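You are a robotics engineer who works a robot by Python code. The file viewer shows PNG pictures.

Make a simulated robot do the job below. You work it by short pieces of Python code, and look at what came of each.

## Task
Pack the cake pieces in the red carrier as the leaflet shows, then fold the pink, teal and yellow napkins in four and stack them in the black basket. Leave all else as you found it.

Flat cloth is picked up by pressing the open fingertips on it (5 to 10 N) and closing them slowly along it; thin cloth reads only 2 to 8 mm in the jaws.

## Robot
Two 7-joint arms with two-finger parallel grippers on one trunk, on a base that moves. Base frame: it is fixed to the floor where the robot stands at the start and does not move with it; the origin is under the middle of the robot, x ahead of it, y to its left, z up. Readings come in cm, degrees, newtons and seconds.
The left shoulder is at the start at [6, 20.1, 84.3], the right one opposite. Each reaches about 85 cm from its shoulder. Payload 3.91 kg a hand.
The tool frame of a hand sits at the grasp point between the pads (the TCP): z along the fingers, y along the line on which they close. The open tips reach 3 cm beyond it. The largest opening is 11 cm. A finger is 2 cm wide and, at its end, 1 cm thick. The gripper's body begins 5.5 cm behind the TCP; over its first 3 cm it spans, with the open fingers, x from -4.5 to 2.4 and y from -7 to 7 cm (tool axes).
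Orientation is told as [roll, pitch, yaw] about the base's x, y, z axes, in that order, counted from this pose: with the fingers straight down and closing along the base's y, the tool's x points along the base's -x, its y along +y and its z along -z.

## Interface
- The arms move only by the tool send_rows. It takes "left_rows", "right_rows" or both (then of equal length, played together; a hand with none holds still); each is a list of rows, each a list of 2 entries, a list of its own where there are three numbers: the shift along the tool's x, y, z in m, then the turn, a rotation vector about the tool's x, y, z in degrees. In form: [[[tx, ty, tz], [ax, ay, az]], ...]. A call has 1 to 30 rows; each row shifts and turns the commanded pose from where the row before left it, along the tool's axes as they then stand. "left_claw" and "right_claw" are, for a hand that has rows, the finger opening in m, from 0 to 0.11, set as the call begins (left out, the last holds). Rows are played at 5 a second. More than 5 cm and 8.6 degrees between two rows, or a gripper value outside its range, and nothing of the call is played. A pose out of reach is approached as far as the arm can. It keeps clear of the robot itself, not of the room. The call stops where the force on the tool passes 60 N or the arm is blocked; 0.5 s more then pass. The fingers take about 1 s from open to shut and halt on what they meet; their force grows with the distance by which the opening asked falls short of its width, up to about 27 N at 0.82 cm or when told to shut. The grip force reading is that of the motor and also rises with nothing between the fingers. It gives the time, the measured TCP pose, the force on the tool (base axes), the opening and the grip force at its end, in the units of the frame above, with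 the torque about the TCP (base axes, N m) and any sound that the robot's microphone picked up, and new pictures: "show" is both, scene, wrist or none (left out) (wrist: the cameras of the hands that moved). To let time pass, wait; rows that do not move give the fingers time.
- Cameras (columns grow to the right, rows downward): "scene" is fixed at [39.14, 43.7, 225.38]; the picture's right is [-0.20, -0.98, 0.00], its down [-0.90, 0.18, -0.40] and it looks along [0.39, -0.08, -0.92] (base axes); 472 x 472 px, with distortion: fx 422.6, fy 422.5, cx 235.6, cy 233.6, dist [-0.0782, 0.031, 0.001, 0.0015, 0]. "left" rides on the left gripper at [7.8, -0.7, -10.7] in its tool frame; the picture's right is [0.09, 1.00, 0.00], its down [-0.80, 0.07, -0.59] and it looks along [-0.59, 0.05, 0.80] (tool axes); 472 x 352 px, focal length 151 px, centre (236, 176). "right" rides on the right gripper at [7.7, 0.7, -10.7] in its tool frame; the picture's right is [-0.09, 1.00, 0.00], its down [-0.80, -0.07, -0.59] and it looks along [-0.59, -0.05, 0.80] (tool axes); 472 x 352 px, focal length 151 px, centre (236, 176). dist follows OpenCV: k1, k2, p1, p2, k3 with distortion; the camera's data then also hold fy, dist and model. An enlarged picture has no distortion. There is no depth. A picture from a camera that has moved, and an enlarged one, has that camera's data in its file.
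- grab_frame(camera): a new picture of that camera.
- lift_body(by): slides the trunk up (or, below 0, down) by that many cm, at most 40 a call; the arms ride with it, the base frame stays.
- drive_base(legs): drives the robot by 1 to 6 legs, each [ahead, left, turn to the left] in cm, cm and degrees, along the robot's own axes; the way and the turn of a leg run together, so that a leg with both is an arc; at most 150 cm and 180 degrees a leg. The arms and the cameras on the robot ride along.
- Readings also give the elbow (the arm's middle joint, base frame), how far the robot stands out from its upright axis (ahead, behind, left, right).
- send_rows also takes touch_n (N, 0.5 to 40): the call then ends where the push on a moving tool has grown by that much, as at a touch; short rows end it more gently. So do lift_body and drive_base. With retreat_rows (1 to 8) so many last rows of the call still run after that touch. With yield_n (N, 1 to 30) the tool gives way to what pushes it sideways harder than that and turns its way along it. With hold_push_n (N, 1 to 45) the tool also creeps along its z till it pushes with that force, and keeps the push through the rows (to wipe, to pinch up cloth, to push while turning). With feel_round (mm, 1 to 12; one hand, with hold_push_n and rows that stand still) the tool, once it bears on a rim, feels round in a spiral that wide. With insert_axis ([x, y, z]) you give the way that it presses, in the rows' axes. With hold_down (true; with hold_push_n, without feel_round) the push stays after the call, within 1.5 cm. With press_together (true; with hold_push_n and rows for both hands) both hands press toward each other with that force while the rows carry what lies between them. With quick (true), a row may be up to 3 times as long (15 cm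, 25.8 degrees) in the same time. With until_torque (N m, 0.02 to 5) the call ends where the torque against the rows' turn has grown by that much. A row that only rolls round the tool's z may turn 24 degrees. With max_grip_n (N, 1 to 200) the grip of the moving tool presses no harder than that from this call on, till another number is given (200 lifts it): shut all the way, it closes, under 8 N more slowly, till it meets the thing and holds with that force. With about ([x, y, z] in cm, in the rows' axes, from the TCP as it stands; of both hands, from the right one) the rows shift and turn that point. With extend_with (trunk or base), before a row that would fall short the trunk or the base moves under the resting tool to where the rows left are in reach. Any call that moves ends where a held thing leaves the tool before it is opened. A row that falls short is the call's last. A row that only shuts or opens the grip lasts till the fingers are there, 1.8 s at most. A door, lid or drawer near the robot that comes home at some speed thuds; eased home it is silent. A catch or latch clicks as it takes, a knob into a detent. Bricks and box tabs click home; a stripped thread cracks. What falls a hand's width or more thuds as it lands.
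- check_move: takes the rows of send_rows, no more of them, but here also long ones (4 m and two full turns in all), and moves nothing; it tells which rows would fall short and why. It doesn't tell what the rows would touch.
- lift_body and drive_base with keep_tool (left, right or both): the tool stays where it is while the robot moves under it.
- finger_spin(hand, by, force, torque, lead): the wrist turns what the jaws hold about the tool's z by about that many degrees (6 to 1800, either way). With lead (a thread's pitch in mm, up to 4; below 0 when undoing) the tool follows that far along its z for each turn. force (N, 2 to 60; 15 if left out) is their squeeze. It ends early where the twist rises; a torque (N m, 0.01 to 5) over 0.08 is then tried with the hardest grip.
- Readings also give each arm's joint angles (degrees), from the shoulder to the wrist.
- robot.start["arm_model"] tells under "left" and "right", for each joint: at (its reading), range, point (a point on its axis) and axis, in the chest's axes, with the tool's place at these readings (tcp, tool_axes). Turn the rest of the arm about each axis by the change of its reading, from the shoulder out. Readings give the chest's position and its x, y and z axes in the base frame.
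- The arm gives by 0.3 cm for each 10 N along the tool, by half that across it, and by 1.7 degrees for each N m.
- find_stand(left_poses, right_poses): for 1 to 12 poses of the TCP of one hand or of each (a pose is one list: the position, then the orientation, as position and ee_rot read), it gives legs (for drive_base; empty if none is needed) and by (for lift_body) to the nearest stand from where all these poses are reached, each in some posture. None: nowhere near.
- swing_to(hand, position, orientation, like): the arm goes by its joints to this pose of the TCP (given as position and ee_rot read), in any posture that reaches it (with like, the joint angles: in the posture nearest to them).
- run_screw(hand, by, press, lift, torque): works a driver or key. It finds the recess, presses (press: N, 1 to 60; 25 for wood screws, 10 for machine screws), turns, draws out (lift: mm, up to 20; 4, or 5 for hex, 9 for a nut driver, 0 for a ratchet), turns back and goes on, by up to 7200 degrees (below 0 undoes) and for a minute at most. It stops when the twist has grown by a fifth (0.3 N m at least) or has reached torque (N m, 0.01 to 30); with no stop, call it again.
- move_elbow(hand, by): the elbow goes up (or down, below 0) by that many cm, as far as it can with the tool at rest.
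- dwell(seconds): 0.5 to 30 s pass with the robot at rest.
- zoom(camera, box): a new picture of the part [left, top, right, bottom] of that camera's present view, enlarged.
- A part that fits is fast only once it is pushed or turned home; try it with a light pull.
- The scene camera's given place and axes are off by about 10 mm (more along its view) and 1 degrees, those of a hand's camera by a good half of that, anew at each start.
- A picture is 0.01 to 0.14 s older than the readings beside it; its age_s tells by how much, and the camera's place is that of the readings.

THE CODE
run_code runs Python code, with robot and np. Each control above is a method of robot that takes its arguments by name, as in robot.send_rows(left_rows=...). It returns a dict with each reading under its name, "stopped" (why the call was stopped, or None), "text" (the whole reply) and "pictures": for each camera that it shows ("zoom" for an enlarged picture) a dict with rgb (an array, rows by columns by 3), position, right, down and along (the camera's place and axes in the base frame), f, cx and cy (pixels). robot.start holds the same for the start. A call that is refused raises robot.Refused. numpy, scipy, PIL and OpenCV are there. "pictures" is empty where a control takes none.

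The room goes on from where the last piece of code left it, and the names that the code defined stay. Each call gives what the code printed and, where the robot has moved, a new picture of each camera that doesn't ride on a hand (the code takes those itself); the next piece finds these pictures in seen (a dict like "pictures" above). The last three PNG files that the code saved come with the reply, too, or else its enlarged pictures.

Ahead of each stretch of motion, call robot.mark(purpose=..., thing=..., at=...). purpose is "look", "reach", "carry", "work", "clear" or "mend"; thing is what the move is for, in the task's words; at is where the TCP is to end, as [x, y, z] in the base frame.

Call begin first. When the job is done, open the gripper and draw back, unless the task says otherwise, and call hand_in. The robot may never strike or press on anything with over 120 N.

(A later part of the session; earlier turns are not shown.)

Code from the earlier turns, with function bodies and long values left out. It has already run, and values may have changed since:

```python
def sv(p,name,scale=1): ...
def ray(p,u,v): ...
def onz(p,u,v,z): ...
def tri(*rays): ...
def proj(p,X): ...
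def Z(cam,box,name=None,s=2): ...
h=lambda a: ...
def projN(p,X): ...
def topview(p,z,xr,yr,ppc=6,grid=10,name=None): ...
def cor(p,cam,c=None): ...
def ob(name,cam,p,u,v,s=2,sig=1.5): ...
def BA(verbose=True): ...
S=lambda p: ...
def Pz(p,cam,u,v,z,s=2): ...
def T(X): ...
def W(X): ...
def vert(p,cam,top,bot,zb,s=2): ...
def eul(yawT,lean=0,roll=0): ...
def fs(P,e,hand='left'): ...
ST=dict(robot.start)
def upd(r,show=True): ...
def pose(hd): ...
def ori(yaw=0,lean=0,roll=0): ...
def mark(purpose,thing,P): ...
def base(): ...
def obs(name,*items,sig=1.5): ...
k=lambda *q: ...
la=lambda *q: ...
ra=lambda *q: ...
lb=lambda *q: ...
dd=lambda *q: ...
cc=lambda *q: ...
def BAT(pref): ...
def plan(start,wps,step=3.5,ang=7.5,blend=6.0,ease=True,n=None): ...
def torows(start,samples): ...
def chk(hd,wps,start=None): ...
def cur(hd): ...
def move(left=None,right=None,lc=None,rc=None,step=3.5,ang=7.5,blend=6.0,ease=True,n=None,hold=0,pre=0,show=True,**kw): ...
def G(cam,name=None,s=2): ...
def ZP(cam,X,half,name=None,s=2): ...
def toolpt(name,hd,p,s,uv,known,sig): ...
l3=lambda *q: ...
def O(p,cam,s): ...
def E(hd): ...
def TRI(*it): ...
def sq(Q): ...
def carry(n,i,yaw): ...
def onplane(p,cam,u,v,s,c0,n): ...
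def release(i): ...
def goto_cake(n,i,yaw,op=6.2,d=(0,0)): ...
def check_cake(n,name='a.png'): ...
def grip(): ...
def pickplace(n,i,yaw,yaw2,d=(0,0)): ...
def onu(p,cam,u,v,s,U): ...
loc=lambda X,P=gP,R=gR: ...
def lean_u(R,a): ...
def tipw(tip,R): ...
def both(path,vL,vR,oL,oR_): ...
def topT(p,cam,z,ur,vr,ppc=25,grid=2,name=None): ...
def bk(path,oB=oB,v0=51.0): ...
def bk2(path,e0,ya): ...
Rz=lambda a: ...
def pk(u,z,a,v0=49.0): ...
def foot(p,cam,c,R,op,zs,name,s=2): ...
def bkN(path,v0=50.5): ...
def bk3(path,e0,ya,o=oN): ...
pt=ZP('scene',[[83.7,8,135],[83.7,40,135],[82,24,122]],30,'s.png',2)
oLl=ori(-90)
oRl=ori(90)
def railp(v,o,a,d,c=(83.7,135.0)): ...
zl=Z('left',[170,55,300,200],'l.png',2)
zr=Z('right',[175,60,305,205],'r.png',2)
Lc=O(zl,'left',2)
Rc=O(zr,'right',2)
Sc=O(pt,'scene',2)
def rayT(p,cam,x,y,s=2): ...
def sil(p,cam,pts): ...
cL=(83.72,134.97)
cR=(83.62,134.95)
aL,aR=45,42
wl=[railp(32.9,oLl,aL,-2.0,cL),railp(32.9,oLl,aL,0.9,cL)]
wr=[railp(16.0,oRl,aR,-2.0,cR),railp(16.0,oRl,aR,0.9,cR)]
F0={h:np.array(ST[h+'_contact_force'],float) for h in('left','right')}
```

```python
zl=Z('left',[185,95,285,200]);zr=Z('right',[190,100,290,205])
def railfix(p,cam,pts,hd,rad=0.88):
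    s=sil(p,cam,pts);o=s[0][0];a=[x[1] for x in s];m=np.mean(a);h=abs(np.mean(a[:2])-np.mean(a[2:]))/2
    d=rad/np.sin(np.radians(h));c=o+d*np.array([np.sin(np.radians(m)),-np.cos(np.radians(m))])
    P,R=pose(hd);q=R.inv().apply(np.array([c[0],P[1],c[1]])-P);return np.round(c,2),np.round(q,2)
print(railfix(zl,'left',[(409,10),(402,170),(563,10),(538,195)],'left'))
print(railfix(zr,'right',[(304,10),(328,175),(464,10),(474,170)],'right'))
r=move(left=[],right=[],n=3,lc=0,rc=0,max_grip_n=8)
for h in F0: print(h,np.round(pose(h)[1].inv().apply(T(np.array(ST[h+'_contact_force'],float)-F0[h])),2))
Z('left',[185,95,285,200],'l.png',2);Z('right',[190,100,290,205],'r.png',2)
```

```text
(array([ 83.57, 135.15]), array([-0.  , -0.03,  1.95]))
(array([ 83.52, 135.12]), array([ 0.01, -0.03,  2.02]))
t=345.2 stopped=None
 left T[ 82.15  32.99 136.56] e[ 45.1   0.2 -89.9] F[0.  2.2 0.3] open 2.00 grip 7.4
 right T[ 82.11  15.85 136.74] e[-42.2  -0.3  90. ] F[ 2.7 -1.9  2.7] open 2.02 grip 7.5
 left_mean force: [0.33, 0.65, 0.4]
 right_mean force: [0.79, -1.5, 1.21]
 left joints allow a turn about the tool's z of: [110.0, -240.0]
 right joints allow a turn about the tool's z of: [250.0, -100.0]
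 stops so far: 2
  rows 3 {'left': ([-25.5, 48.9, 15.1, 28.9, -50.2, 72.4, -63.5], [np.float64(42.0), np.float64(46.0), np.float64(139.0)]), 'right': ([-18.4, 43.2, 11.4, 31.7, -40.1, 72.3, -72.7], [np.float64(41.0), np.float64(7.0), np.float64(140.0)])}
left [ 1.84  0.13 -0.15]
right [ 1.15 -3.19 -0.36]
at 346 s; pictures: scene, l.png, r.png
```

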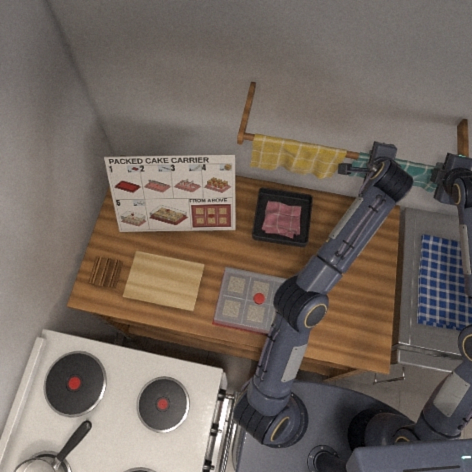

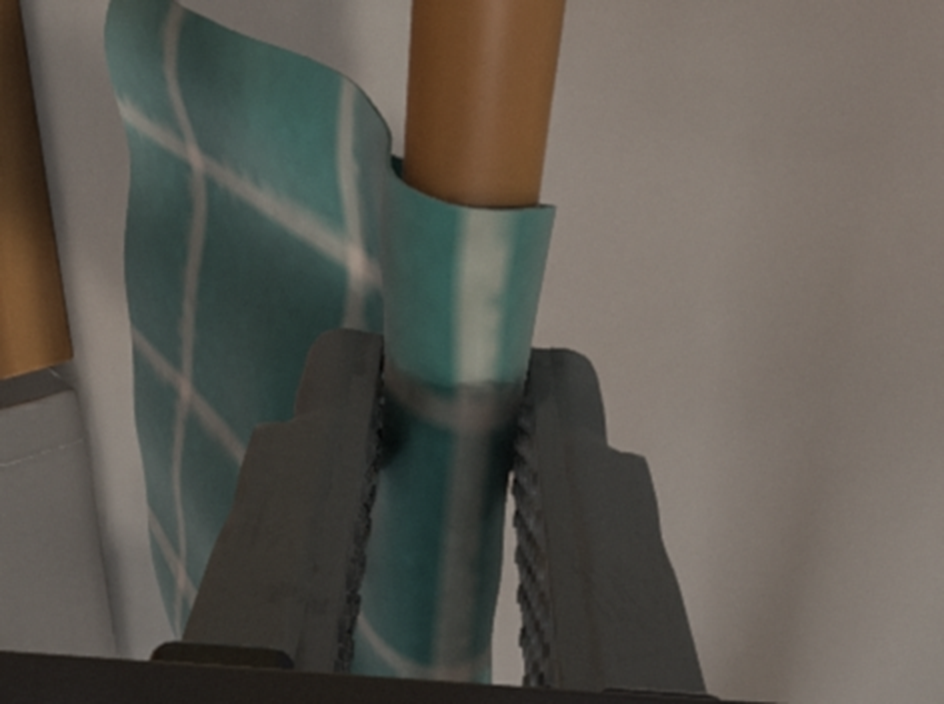

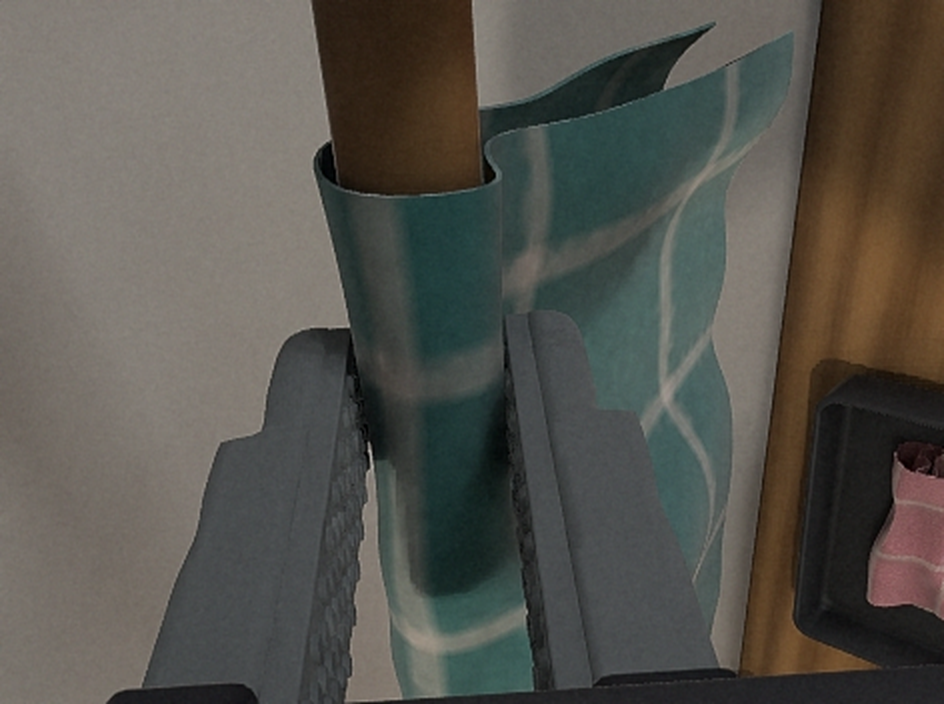

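```python
wl=[railp(32.9,oLl,aL,-1.9,cL)];wr=[railp(16.0,oRl,aR,-1.9,(cR[0]+0.03,cR[1]+0.03))]
mark('work','teal napkin',wl[-1][0])
r=move(left=wl,right=wr,n=11,ease=False,hold=1)
Z('left',[175,85,295,200],'l.png',2);Z('right',[180,90,300,205],'r.png',2)
```

```text
t=347.8 stopped=stopped in row 10 (right hand): the held thing left the tool; the commanded pose is now the measured one
 left T[ 80.53  32.96 138.19] e[ 45.1   0.1 -90. ] F[ 0.6 -0.1  0.6] open 0.22 grip 12.3
 right T[ 80.48  15.83 138.43] e[-41.9  -0.4  90. ] F[ 0.5 -0.8  0.5] open 0.00 grip 2.1
 left joints allow a turn about the tool's z of: [110.0, -240.0]
 right joints allow a turn about the tool's z of: [250.0, -100.0]
 stops so far: 2
 stopped in row 10 (right hand): the held thing left the tool; the commanded pose is now the measured one
  rows 12 {'left': ([-26.5, 46.4, 15.0, 30.6, -50.1, 73.8, -63.0], [np.float64(41.0), np.float64(47.0), np.float64(140.0)]), 'right': ([-19.5, 41.1, 11.4, 32.3, -40.1, 74.5, -72.5], [np.float64(39.0), np.float64(7.0), np.float64(141.0)])}
at 348 s; pictures: scene, l.png, r.png
```

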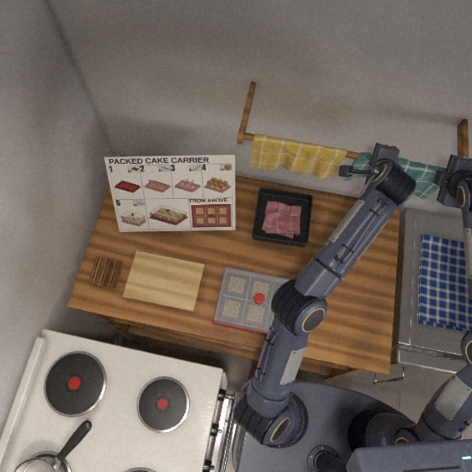

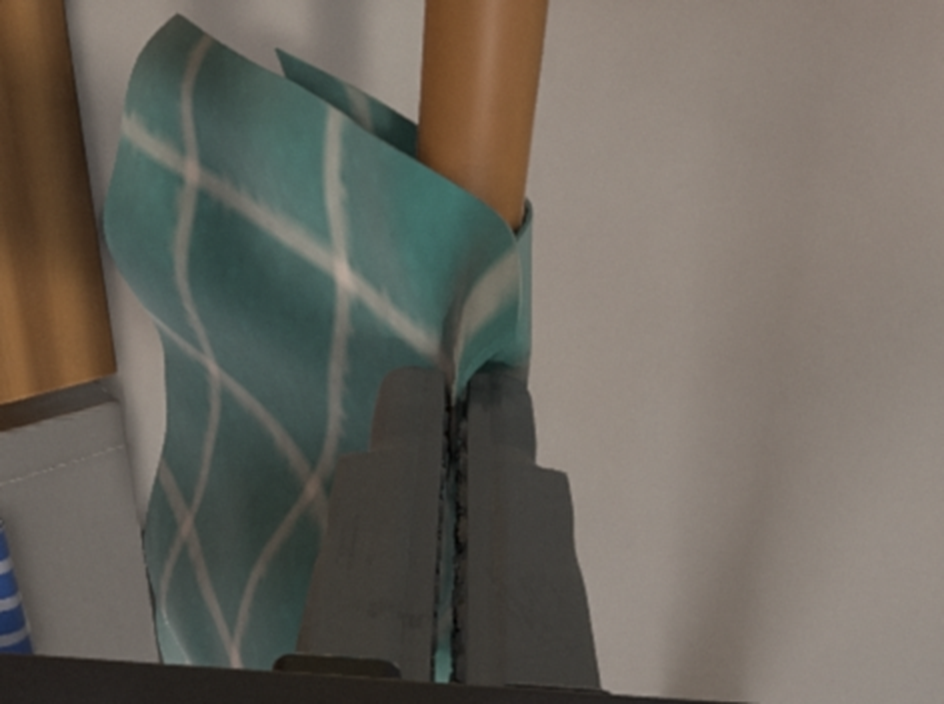

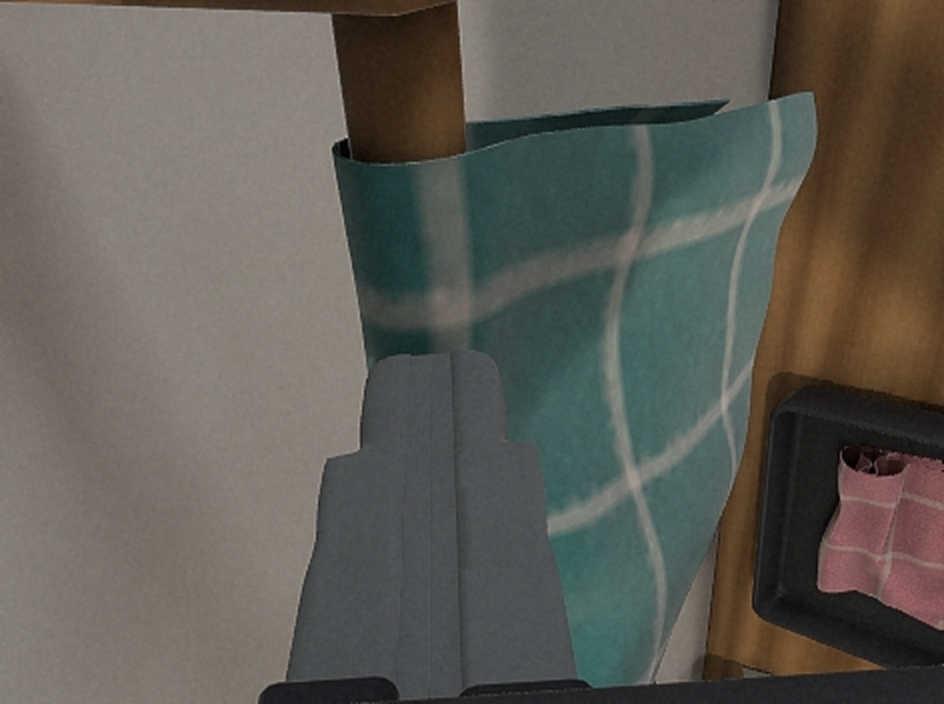

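```python
cR2=(83.68,135.03)
wr=[railp(16.0,oRl,aR,1.4,cR2)]
mark('mend','teal napkin',wr[-1][0])
r=move(right=wr,rc=3.2,pre=2,n=5,max_grip_n=15)
F0['right']=np.array(ST['right_contact_force'],float)
Z('right',[180,90,300,205],'r0.png',2)
r=move(right=[],n=3,rc=0,max_grip_n=15)
print(np.round(pose('right')[1].inv().apply(T(np.array(ST['right_contact_force'],float)-F0['right'])),2))
Z('right',[180,90,300,205],'r.png',2)
```

```text
t=350.3 stopped=None
 left T[ 80.57  32.96 138.16] e[ 45.1   0.1 -90. ] F[ 0.1 -0.1  0.5] open 0.22 grip 12.6
 right T[ 82.61  16.03 136.18] e[-41.8   0.1  90.1] F[ 0.3 -0.7  0. ] open 3.20 grip 0.1
 right joints allow a turn about the tool's z of: [250.0, -100.0]
 stops so far: 2
  rows 7 {'right': ([-18.6, 44.7, 11.1, 30.0, -40.1, 72.7, -73.3], [np.float64(41.0), np.float64(7.0), np.float64(140.0)])}
t=352.1 stopped=None
 left T[ 80.55  32.95 138.16] e[ 45.1   0.1 -90. ] F[0.3 0.1 0.6] open 0.22 grip 11.9
 right T[ 82.58  16.02 136.23] e[-42.    0.   90.2] F[-0.3 -1.2  1.8] open 2.05 grip 12.4
 left_mean force: [0.23, -0.12, 0.54]
 right_mean force: [-0.26, -0.61, 0.68]
 right joints allow a turn about the tool's z of: [250.0, -100.0]
 stops so far: 2
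  rows 3 {'right': ([-18.5, 44.5, 11.1, 30.3, -40.0, 72.4, -73.3], [np.float64(41.0), np.float64(7.0), np.float64(140.0)])}
[ 0.46 -0.78 -1.72]
at 352 s; pictures: scene, r0.png, r.png
```

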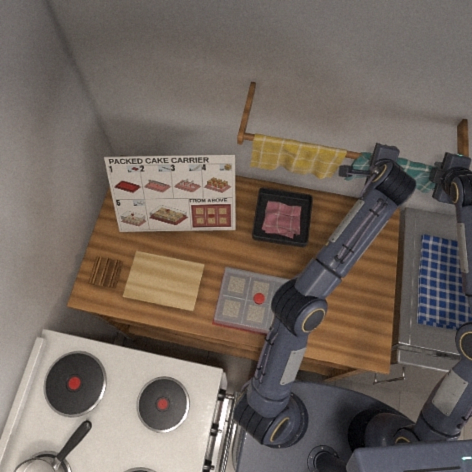

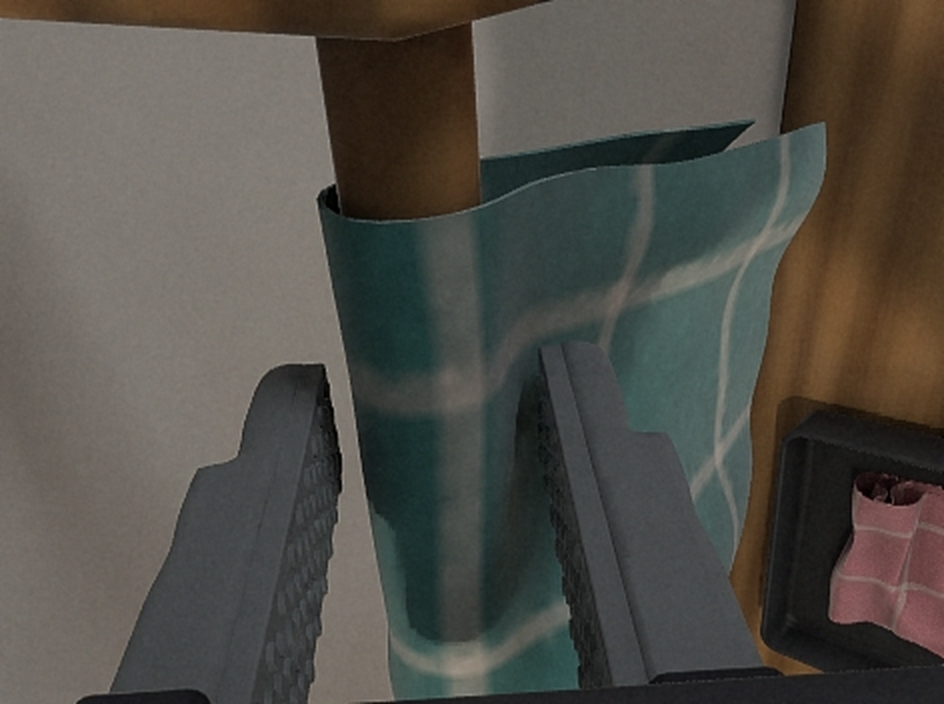

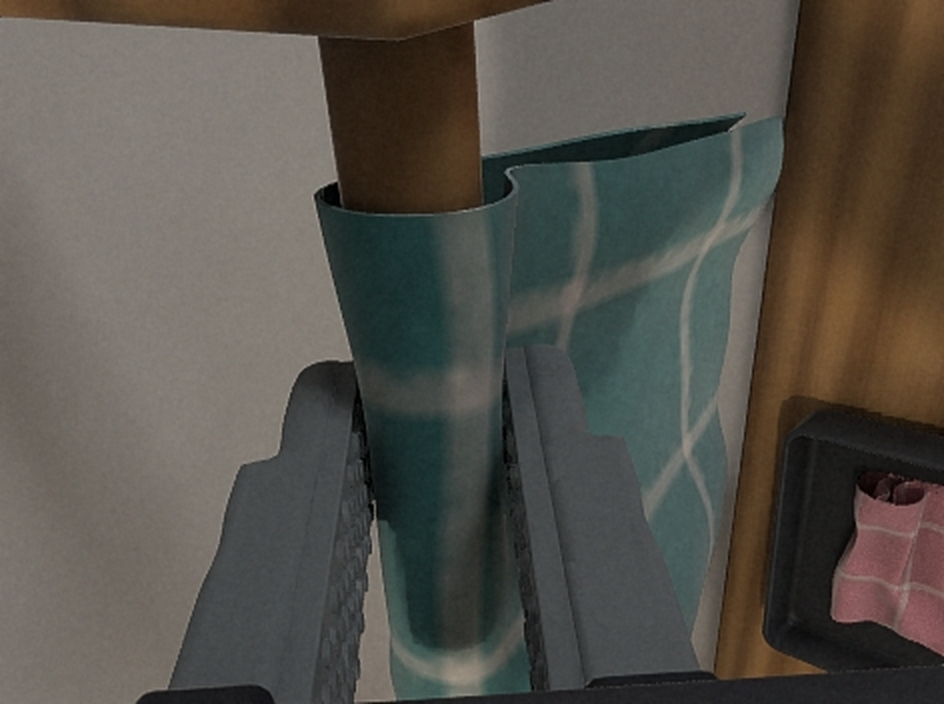

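```python
cR2=(83.66,135.1);aR=63
wr=[railp(16.0,oRl,aR,1.3,cR2)]
r=move(right=wr,rc=2.7,pre=2,n=4,max_grip_n=15)
F0['right']=np.array(ST['right_contact_force'],float)
r=move(right=[],n=3,rc=0,max_grip_n=15)
print(np.round(pose('right')[1].inv().apply(T(np.array(ST['right_contact_force'],float)-F0['right'])),2))
Z('right',[180,90,300,205],'r.png',2)
```

```text
t=354.2 stopped=None
 left T[ 80.57  32.95 138.14] e[ 45.1   0.1 -90. ] F[0.2 0.1 0.6] open 0.22 grip 12.4
 right T[ 82.14  16.07 135.77] e[-63.  -0.  90.] F[ 0.2 -0.6  0.2] open 2.66 grip 0.0
 right joints allow a turn about the tool's z of: [280.0, -120.0]
 stops so far: 2
  rows 6 {'right': ([-20.3, 30.6, 2.3, 64.3, -54.5, 36.8, -50.4], [np.float64(35.0), np.float64(4.0), np.float64(144.0)])}
t=355.6 stopped=None
 left T[ 80.55  32.95 138.15] e[ 45.1   0.1 -90. ] F[0.6 0.1 0.6] open 0.22 grip 11.9
 right T[ 82.06  16.   135.81] e[-62.7   0.1  90.1] F[-1.5 -0.5  0. ] open 2.09 grip 13.1
 left_mean force: [0.32, -0.09, 0.54]
 right_mean force: [-0.95, -0.31, 0.16]
 right joints allow a turn about the tool's z of: [280.0, -120.0]
 stops so far: 2
  rows 3 {'right': ([-20.0, 30.6, 2.6, 64.2, -54.0, 37.2, -51.1], [np.float64(35.0), np.float64(4.0), np.float64(144.0)])}
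[-0.02  0.98 -1.46]
at 356 s; pictures: scene, r.png
```

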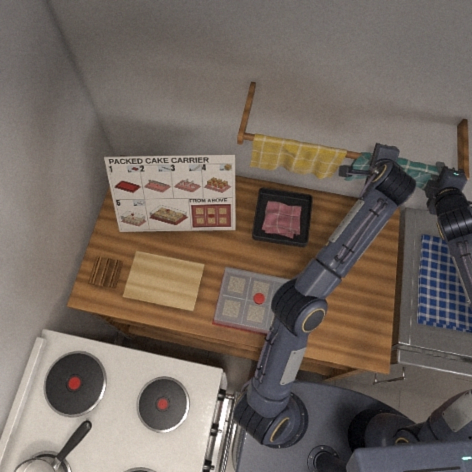

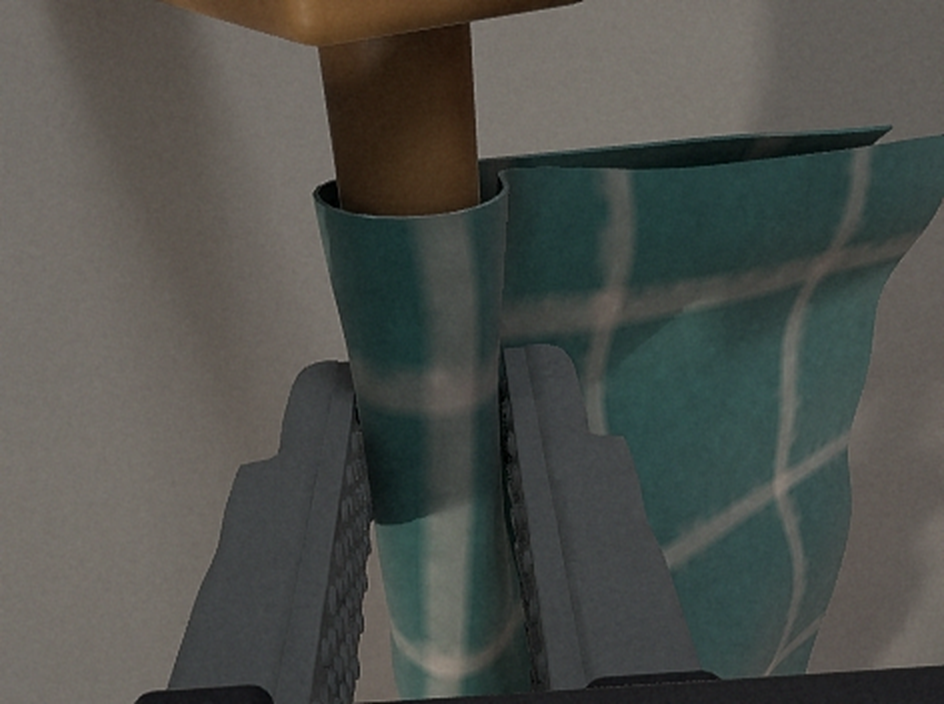

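```python
wr=[railp(16.0,oRl,aR,-1.7,cR2)]
mark('work','teal napkin',wr[-1][0])
r=move(right=wr,n=10,ease=False,hold=1)
Z('right',[180,90,300,205],'r.png',2)
```

```text
t=357.9 stopped=None
 left T[ 80.53  32.97 138.19] e[ 45.1   0.1 -90. ] F[0.5 0.1 0.1] open 0.22 grip 11.7
 right T[ 79.46  16.02 137.19] e[-63.1  -0.1  90. ] F[ 0.6 -0.6 -0.2] open 0.95 grip 13.3
 right joints allow a turn about the tool's z of: [290.0, -130.0]
 stops so far: 2
  rows 11 {'right': ([-22.0, 26.1, 2.1, 68.7, -55.1, 38.0, -48.9], [np.float64(32.0), np.float64(3.0), np.float64(145.0)])}
at 358 s; pictures: scene, r.png
```

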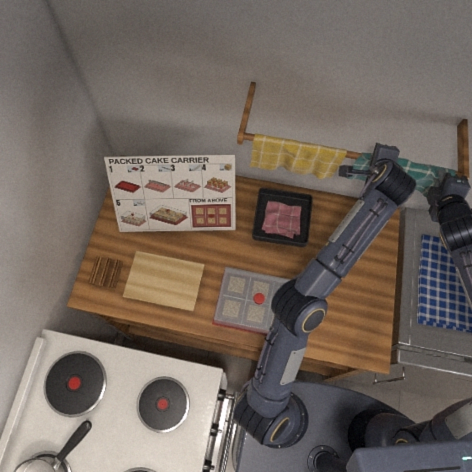

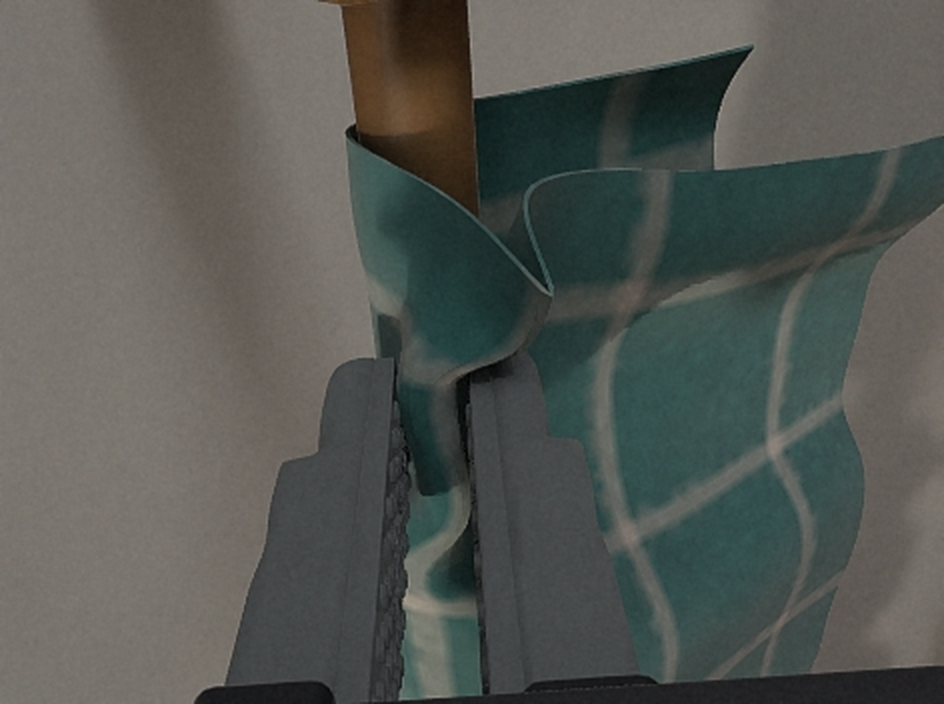

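```python
def both2(path,oL=oLl,oR_=oRl):
    return dict(left=[tipw([u,vl,z],lean_u(oL,a)) for u,z,a,vl,vr in path],right=[tipw([u,vr,z],lean_u(oR_,a)) for u,z,a,vl,vr in path])
w=both2([(80,137.8,57,33.0,15.9),(74,138.6,58,33.1,15.8),(68.5,135.5,50,33.1,15.7),(67.5,122,28,33.1,15.6),(71,107,10,33.1,15.6),(75,99.5,4,33.1,15.6)])
chk('left',w['left']);chk('right',w['right'])
mark('carry','teal napkin',w['left'][-1][0])
w1={k:v[:3] for k,v in w.items()}
r=move(**w1,step=2.2,blend=3)
Z('left',[130,60,300,205],'l.png',2);Z('right',[170,60,340,205],'r.png',2)
ZP('scene',[[75,24,130]],65,'s.png',2)
```

```text
every row is in reach
every row is in reach
t=361.5 stopped=None
 left T[ 66.22  33.1  137.37] e[ 50.2   0.  -89.8] F[ 0.4 -0.3  0.2] open 0.22 grip 12.6
 right T[ 66.19  15.75 137.42] e[-50.    0.1  90. ] F[ 0.5 -0.6  0.2] open 0.95 grip 14.0
 left joints allow a turn about the tool's z of: [130.0, -220.0]
 right joints allow a turn about the tool's z of: [230.0, -120.0]
 stops so far: 2
  rows 10 {'left': ([-32.2, 18.6, 11.8, 78.0, -55.3, 62.4, -39.1], [np.float64(28.0), np.float64(54.0), np.float64(146.0)]), 'right': ([-25.9, 10.1, 6.6, 83.0, -47.2, 55.8, -51.3], [np.float64(24.0), np.float64(-0.0), np.float64(146.0)])}
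at 362 s; pictures: scene, l.png, r.png, s.png
```

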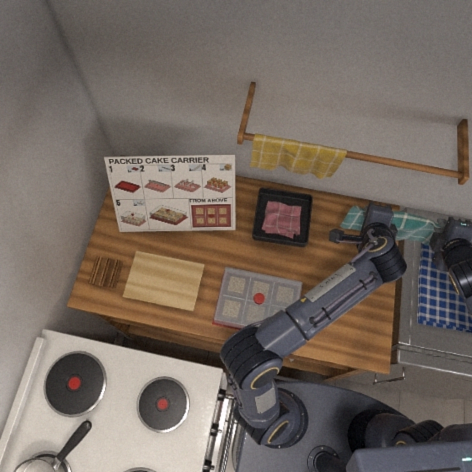

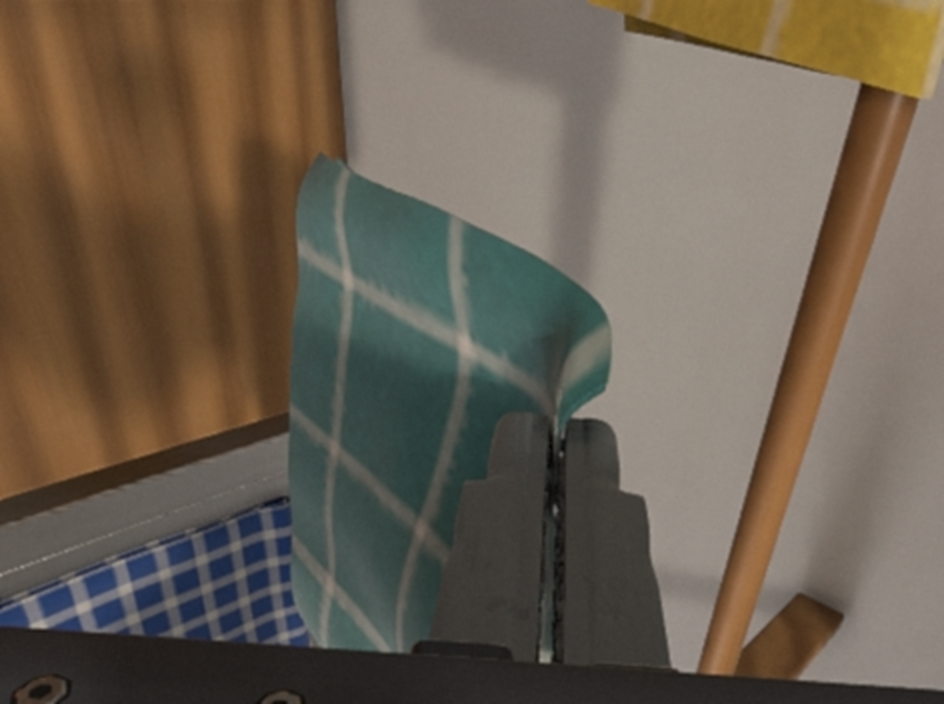

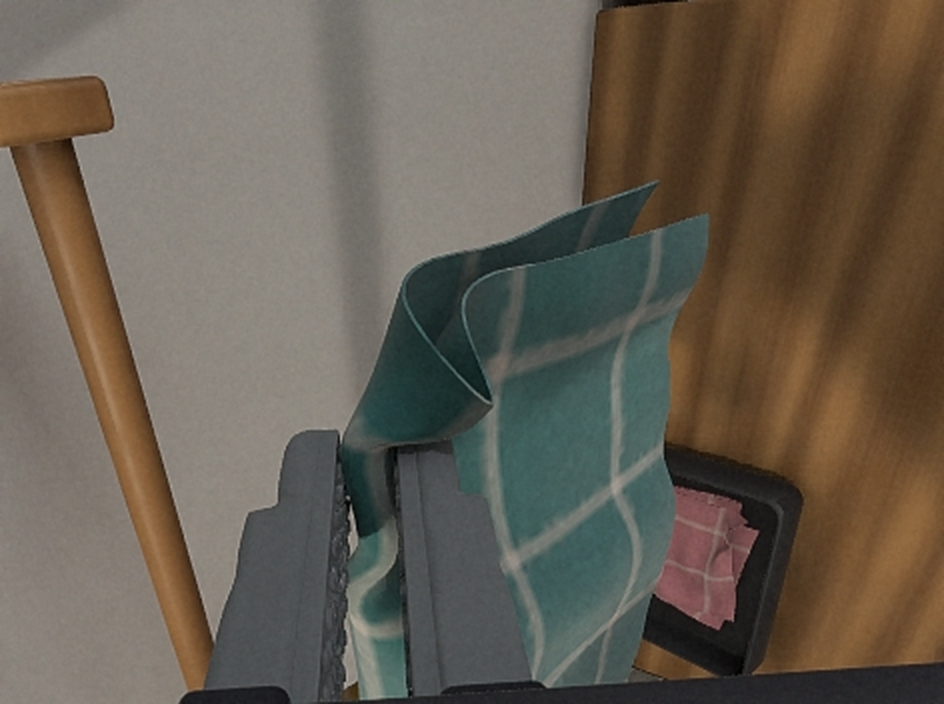

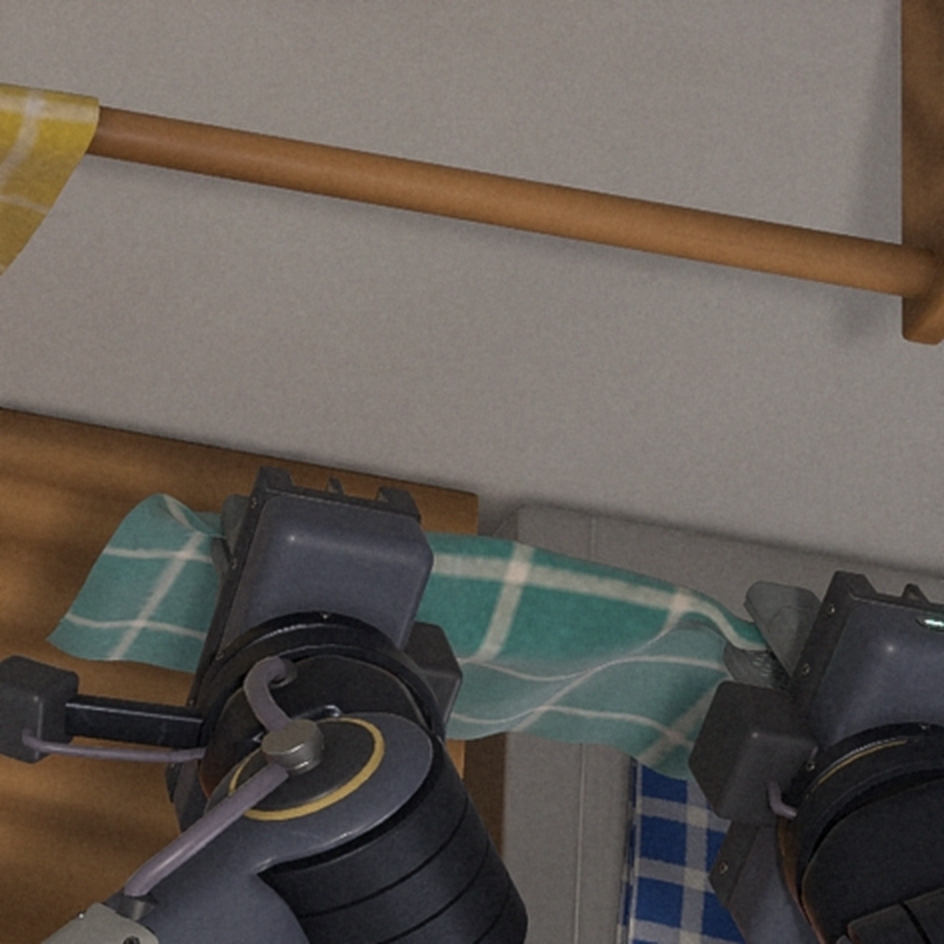

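```python
w=both2([(67.8,122,28,33.2,15.6),(71,107,10,33.3,15.6),(75,99.0,4,33.3,15.6)])
r=move(**w,step=3.2,blend=5)
zl=Z('left',[170,80,300,205],'l.png',2);zr=Z('right',[170,80,300,205],'r.png',2)
ps=ZP('scene',[[75,24,93]],45,'s.png',2)
```

```text
t=366.2 stopped=None
 left T[ 74.87  33.32 101.95] e[  3.8  -0.2 -89.9] F[0.3 0.  0. ] open 0.22 grip 12.2
 right T[ 74.79  15.6  101.92] e[-4.1  0.  89.9] F[ 0.1 -0.8  0.2] open 0.88 grip 15.0
 left joints allow a turn about the tool's z of: [120.0, -260.0]
 right joints allow a turn about the tool's z of: [280.0, -110.0]
 stops so far: 2
  rows 14 {'left': ([-12.4, 60.6, 11.2, 57.0, -32.4, 68.8, -58.6], [np.float64(48.0), np.float64(49.0), np.float64(132.0)]), 'right': ([-7.6, 54.5, 4.8, 63.1, -27.2, 64.5, -68.2], [np.float64(46.0), np.float64(5.0), np.float64(134.0)])}
at 367 s; pictures: scene, l.png, r.png, s.png
```

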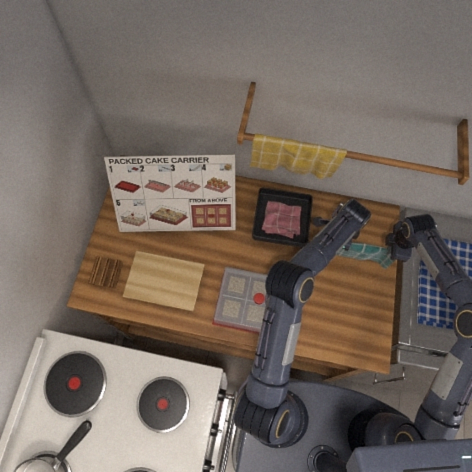

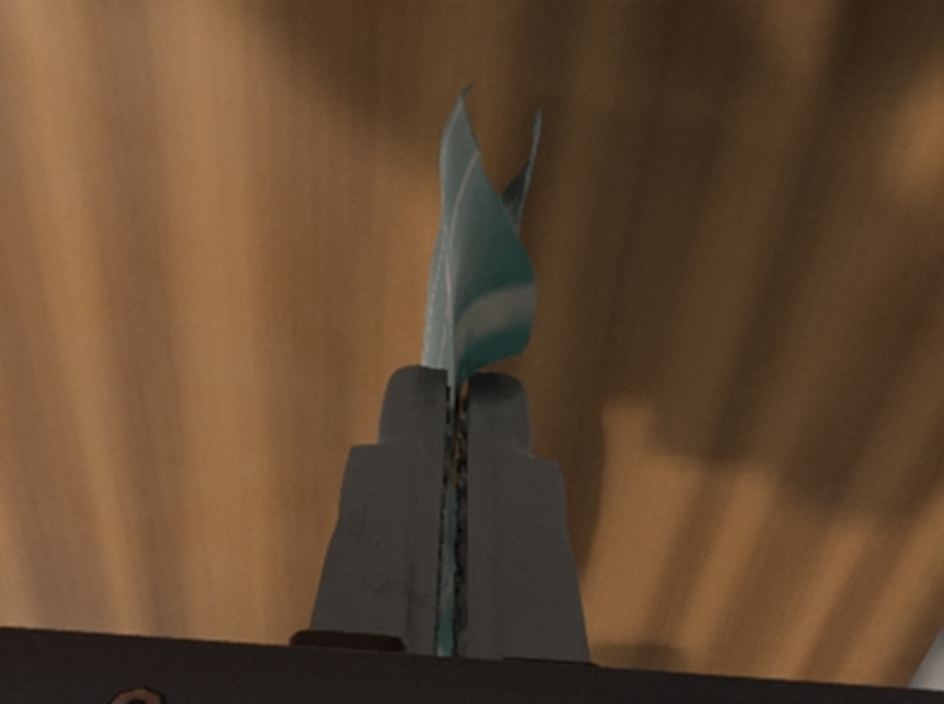

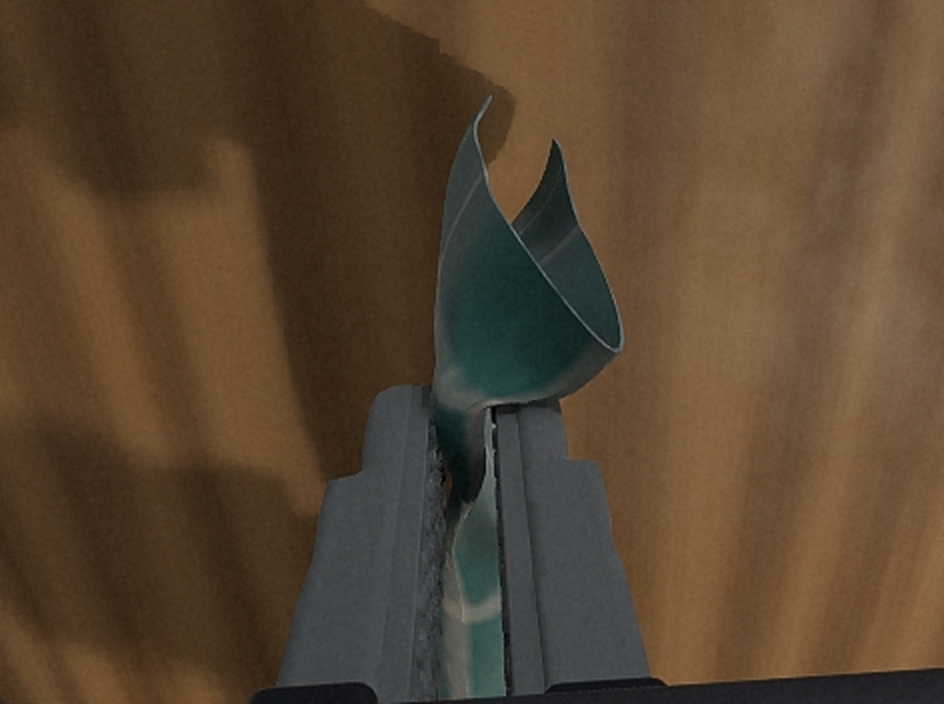

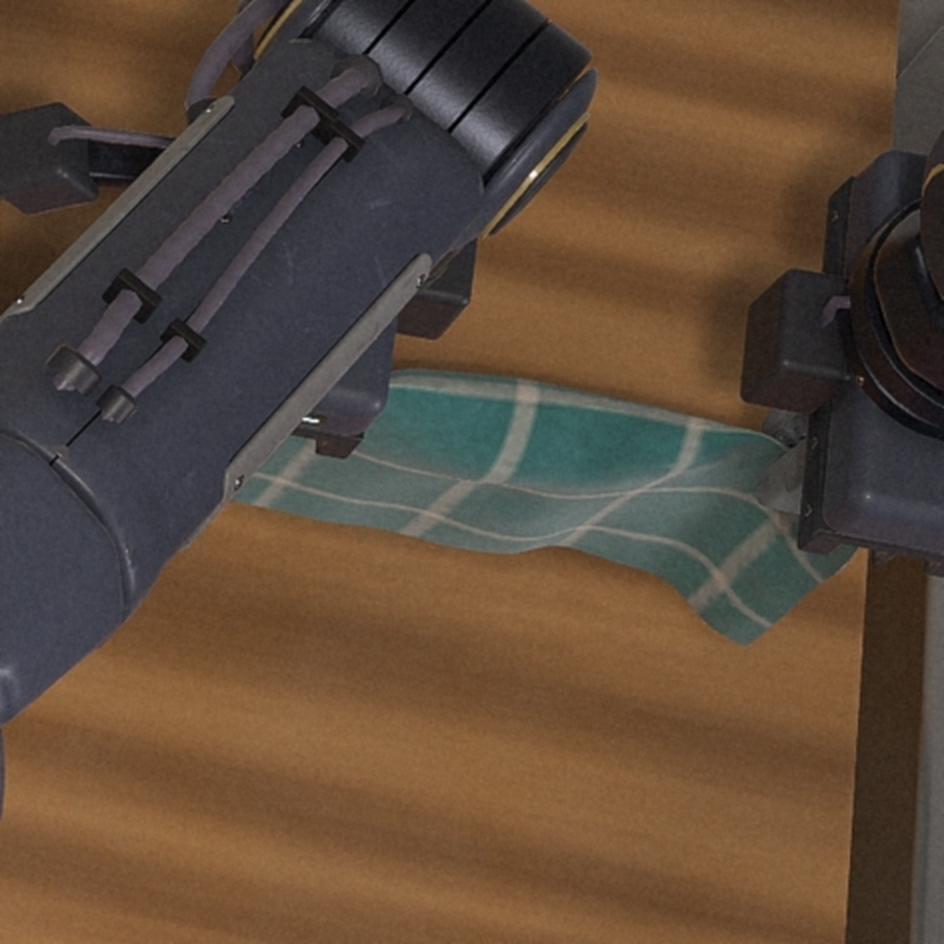

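```python
print(TRI(('right',zr,2,(555,140)),('scene',ps,2,(747,643))))
for z in (86,87,88): print(z,np.round(T(Pz(zl,'left',469,86,z)),1),np.round(T(Pz(zl,'left',539,112,z)),1),np.round(T(Pz(zr,'right',490,96,z)),1))
```

```text
(array([73.24, 13.1 , 87.62]), array([0.08, 0.08]))
86 [75.9 36.8 86. ] [78.  36.3 86. ] [74.9 12.1 86. ]
87 [75.8 37.  87. ] [77.8 36.5 87. ] [74.9 12.  87. ]
88 [75.7 37.1 88. ] [77.6 36.7 88. ] [74.8 11.8 88. ]
at 367 s; pictures: none, as the robot has not moved
```

```python
w=both2([(74.6,96.4,4,33.3,15.6),(71.5,94.0,10,33.3,15.6),(67.8,90.4,22,33.3,15.55),(64.8,87.6,32,33.35,15.5),(63.0,86.6,35,33.35,15.5)])
chk('left',w['left']);chk('right',w['right'])
mark('work','teal napkin',w['left'][-1][0])
r=move(**w,step=1.7,blend=2)
zl=Z('left',[170,60,330,205],'l.png',2);zr=Z('right',[140,60,300,205],'r.png',2)
ps=ZP('scene',[[68,24,86]],42,'s.png',2)
```

```text
every row is in reach
every row is in reach
t=371.3 stopped=None
 left T[61.41 33.33 89.05] e[ 35.1  -0.1 -90.2] F[ 0.6 -0.3  0.1] open 0.22 grip 11.7
 right T[61.37 15.53 88.99] e[-35.    0.1  90.1] F[ 0.4 -1.1  0.3] open 0.88 grip 15.2
 left joints allow a turn about the tool's z of: [60.0, -190.0]
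 right joints allow a turn about the tool's z of: [360.0, -150.0]
 stops so far: 2
  rows 14 {'left': ([-17.1, 58.4, 4.2, 114.2, -125.1, 37.8, 45.0], [np.float64(46.0), np.float64(47.0), np.float64(134.0)]), 'right': ([-50.0, 71.9, -51.6, 119.9, -29.0, -27.7, -29.8], [np.float64(39.0), np.float64(28.0), np.float64(133.0)])}
at 371 s; pictures: scene, l.png, r.png, s.png
```

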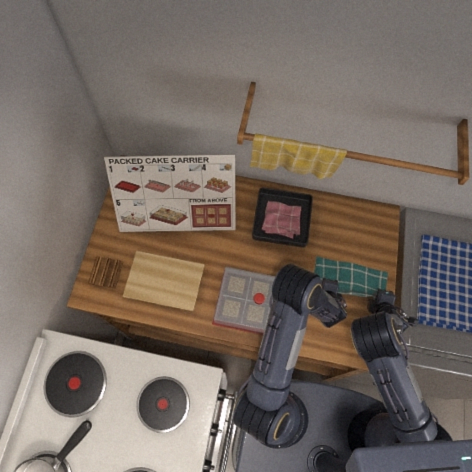

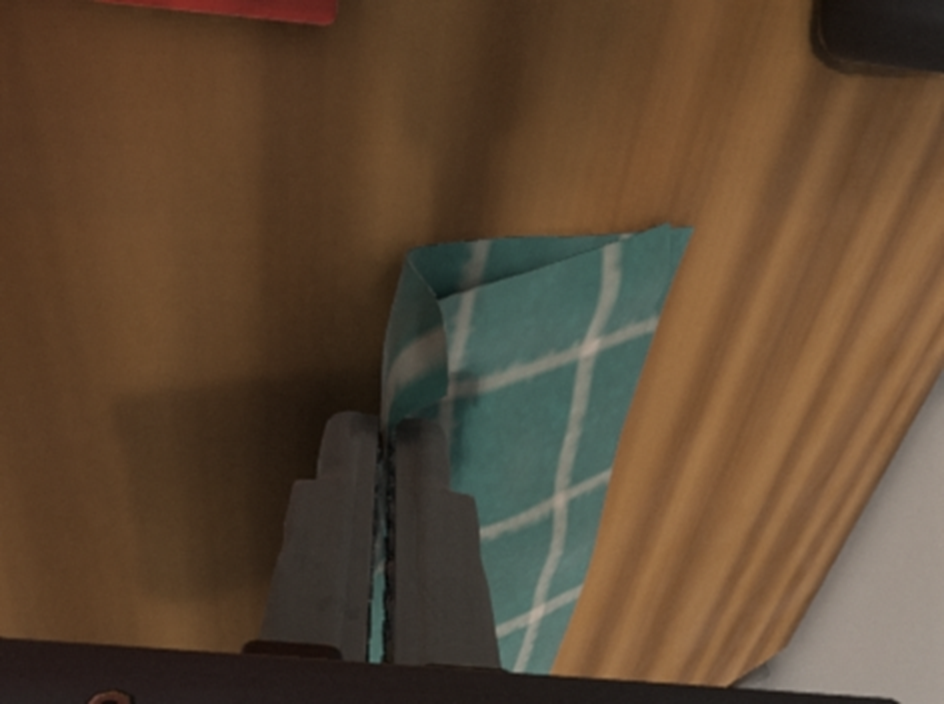

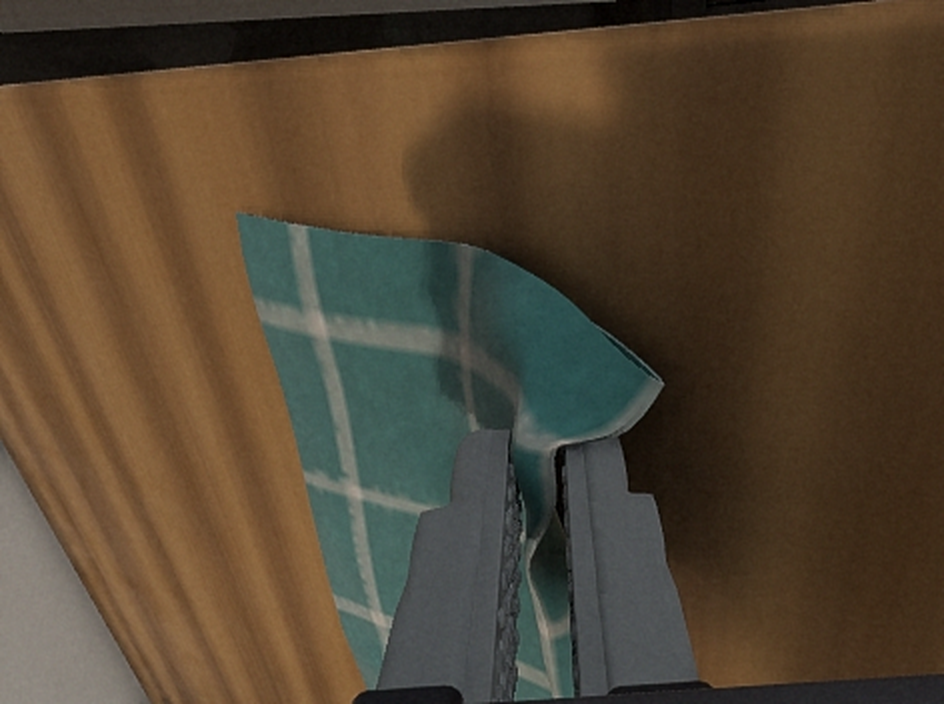

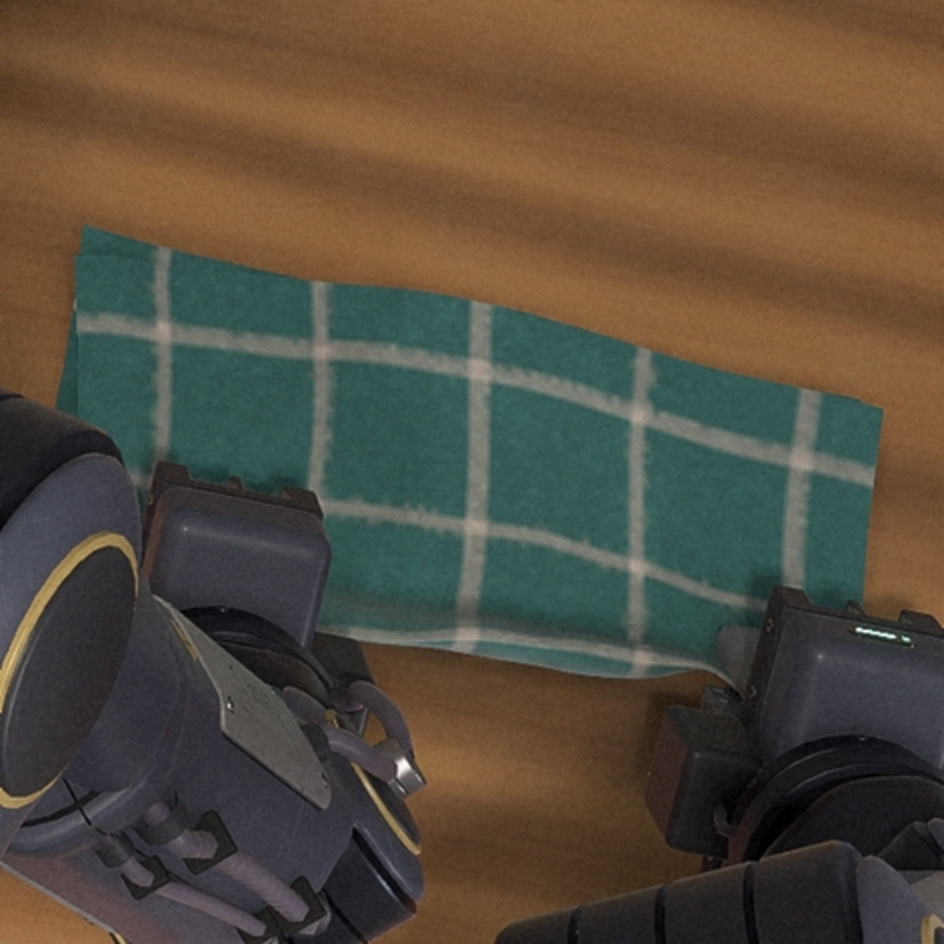

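```python
PL,RL=cur('left');PR,RR=cur('right')
tl=PL+RL.apply([0,0,3]);tr=PR+RR.apply([0,0,3])
wl=[tipw(tl+[0.4,-2.0,0],Rz(5)*lean_u(oLl,32))];wr=[tipw(tr+[0.4,2.0,0],Rz(-5)*lean_u(oRl,32))]
chk('left',wl);chk('right',wr)
mark('work','teal napkin',wl[-1][0])
r=move(left=wl,right=wr,n=6)
zl=Z('left',[170,60,330,205],'l.png',2);zr=Z('right',[140,60,300,205],'r.png',2)
ps=ZP('scene',[[68,24,86]],42,'s.png',2)
```

```text
every row is in reach
every row is in reach
t=373.1 stopped=None
 left T[61.93 31.19 89.1 ] e[ 32.2  -0.1 -85.1] F[0.3 0.2 0.5] open 0.22 grip 12.3
 right T[61.85 17.66 89.05] e[-32.   -0.2  85.2] F[ 0.3 -1.   0.1] open 0.88 grip 15.2
 left joints allow a turn about the tool's z of: [70.0, -190.0]
 right joints allow a turn about the tool's z of: [170.0, -70.0]
 stops so far: 2
  rows 6 {'left': ([-21.3, 60.0, 4.0, 108.8, -110.0, 36.9, 38.4], [np.float64(46.0), np.float64(45.0), np.float64(134.0)]), 'right': ([-50.5, 69.2, -47.1, 115.9, -29.1, -16.4, -25.4], [np.float64(39.0), np.float64(27.0), np.float64(134.0)])}
at 373 s; pictures: scene, l.png, r.png, s.png
```

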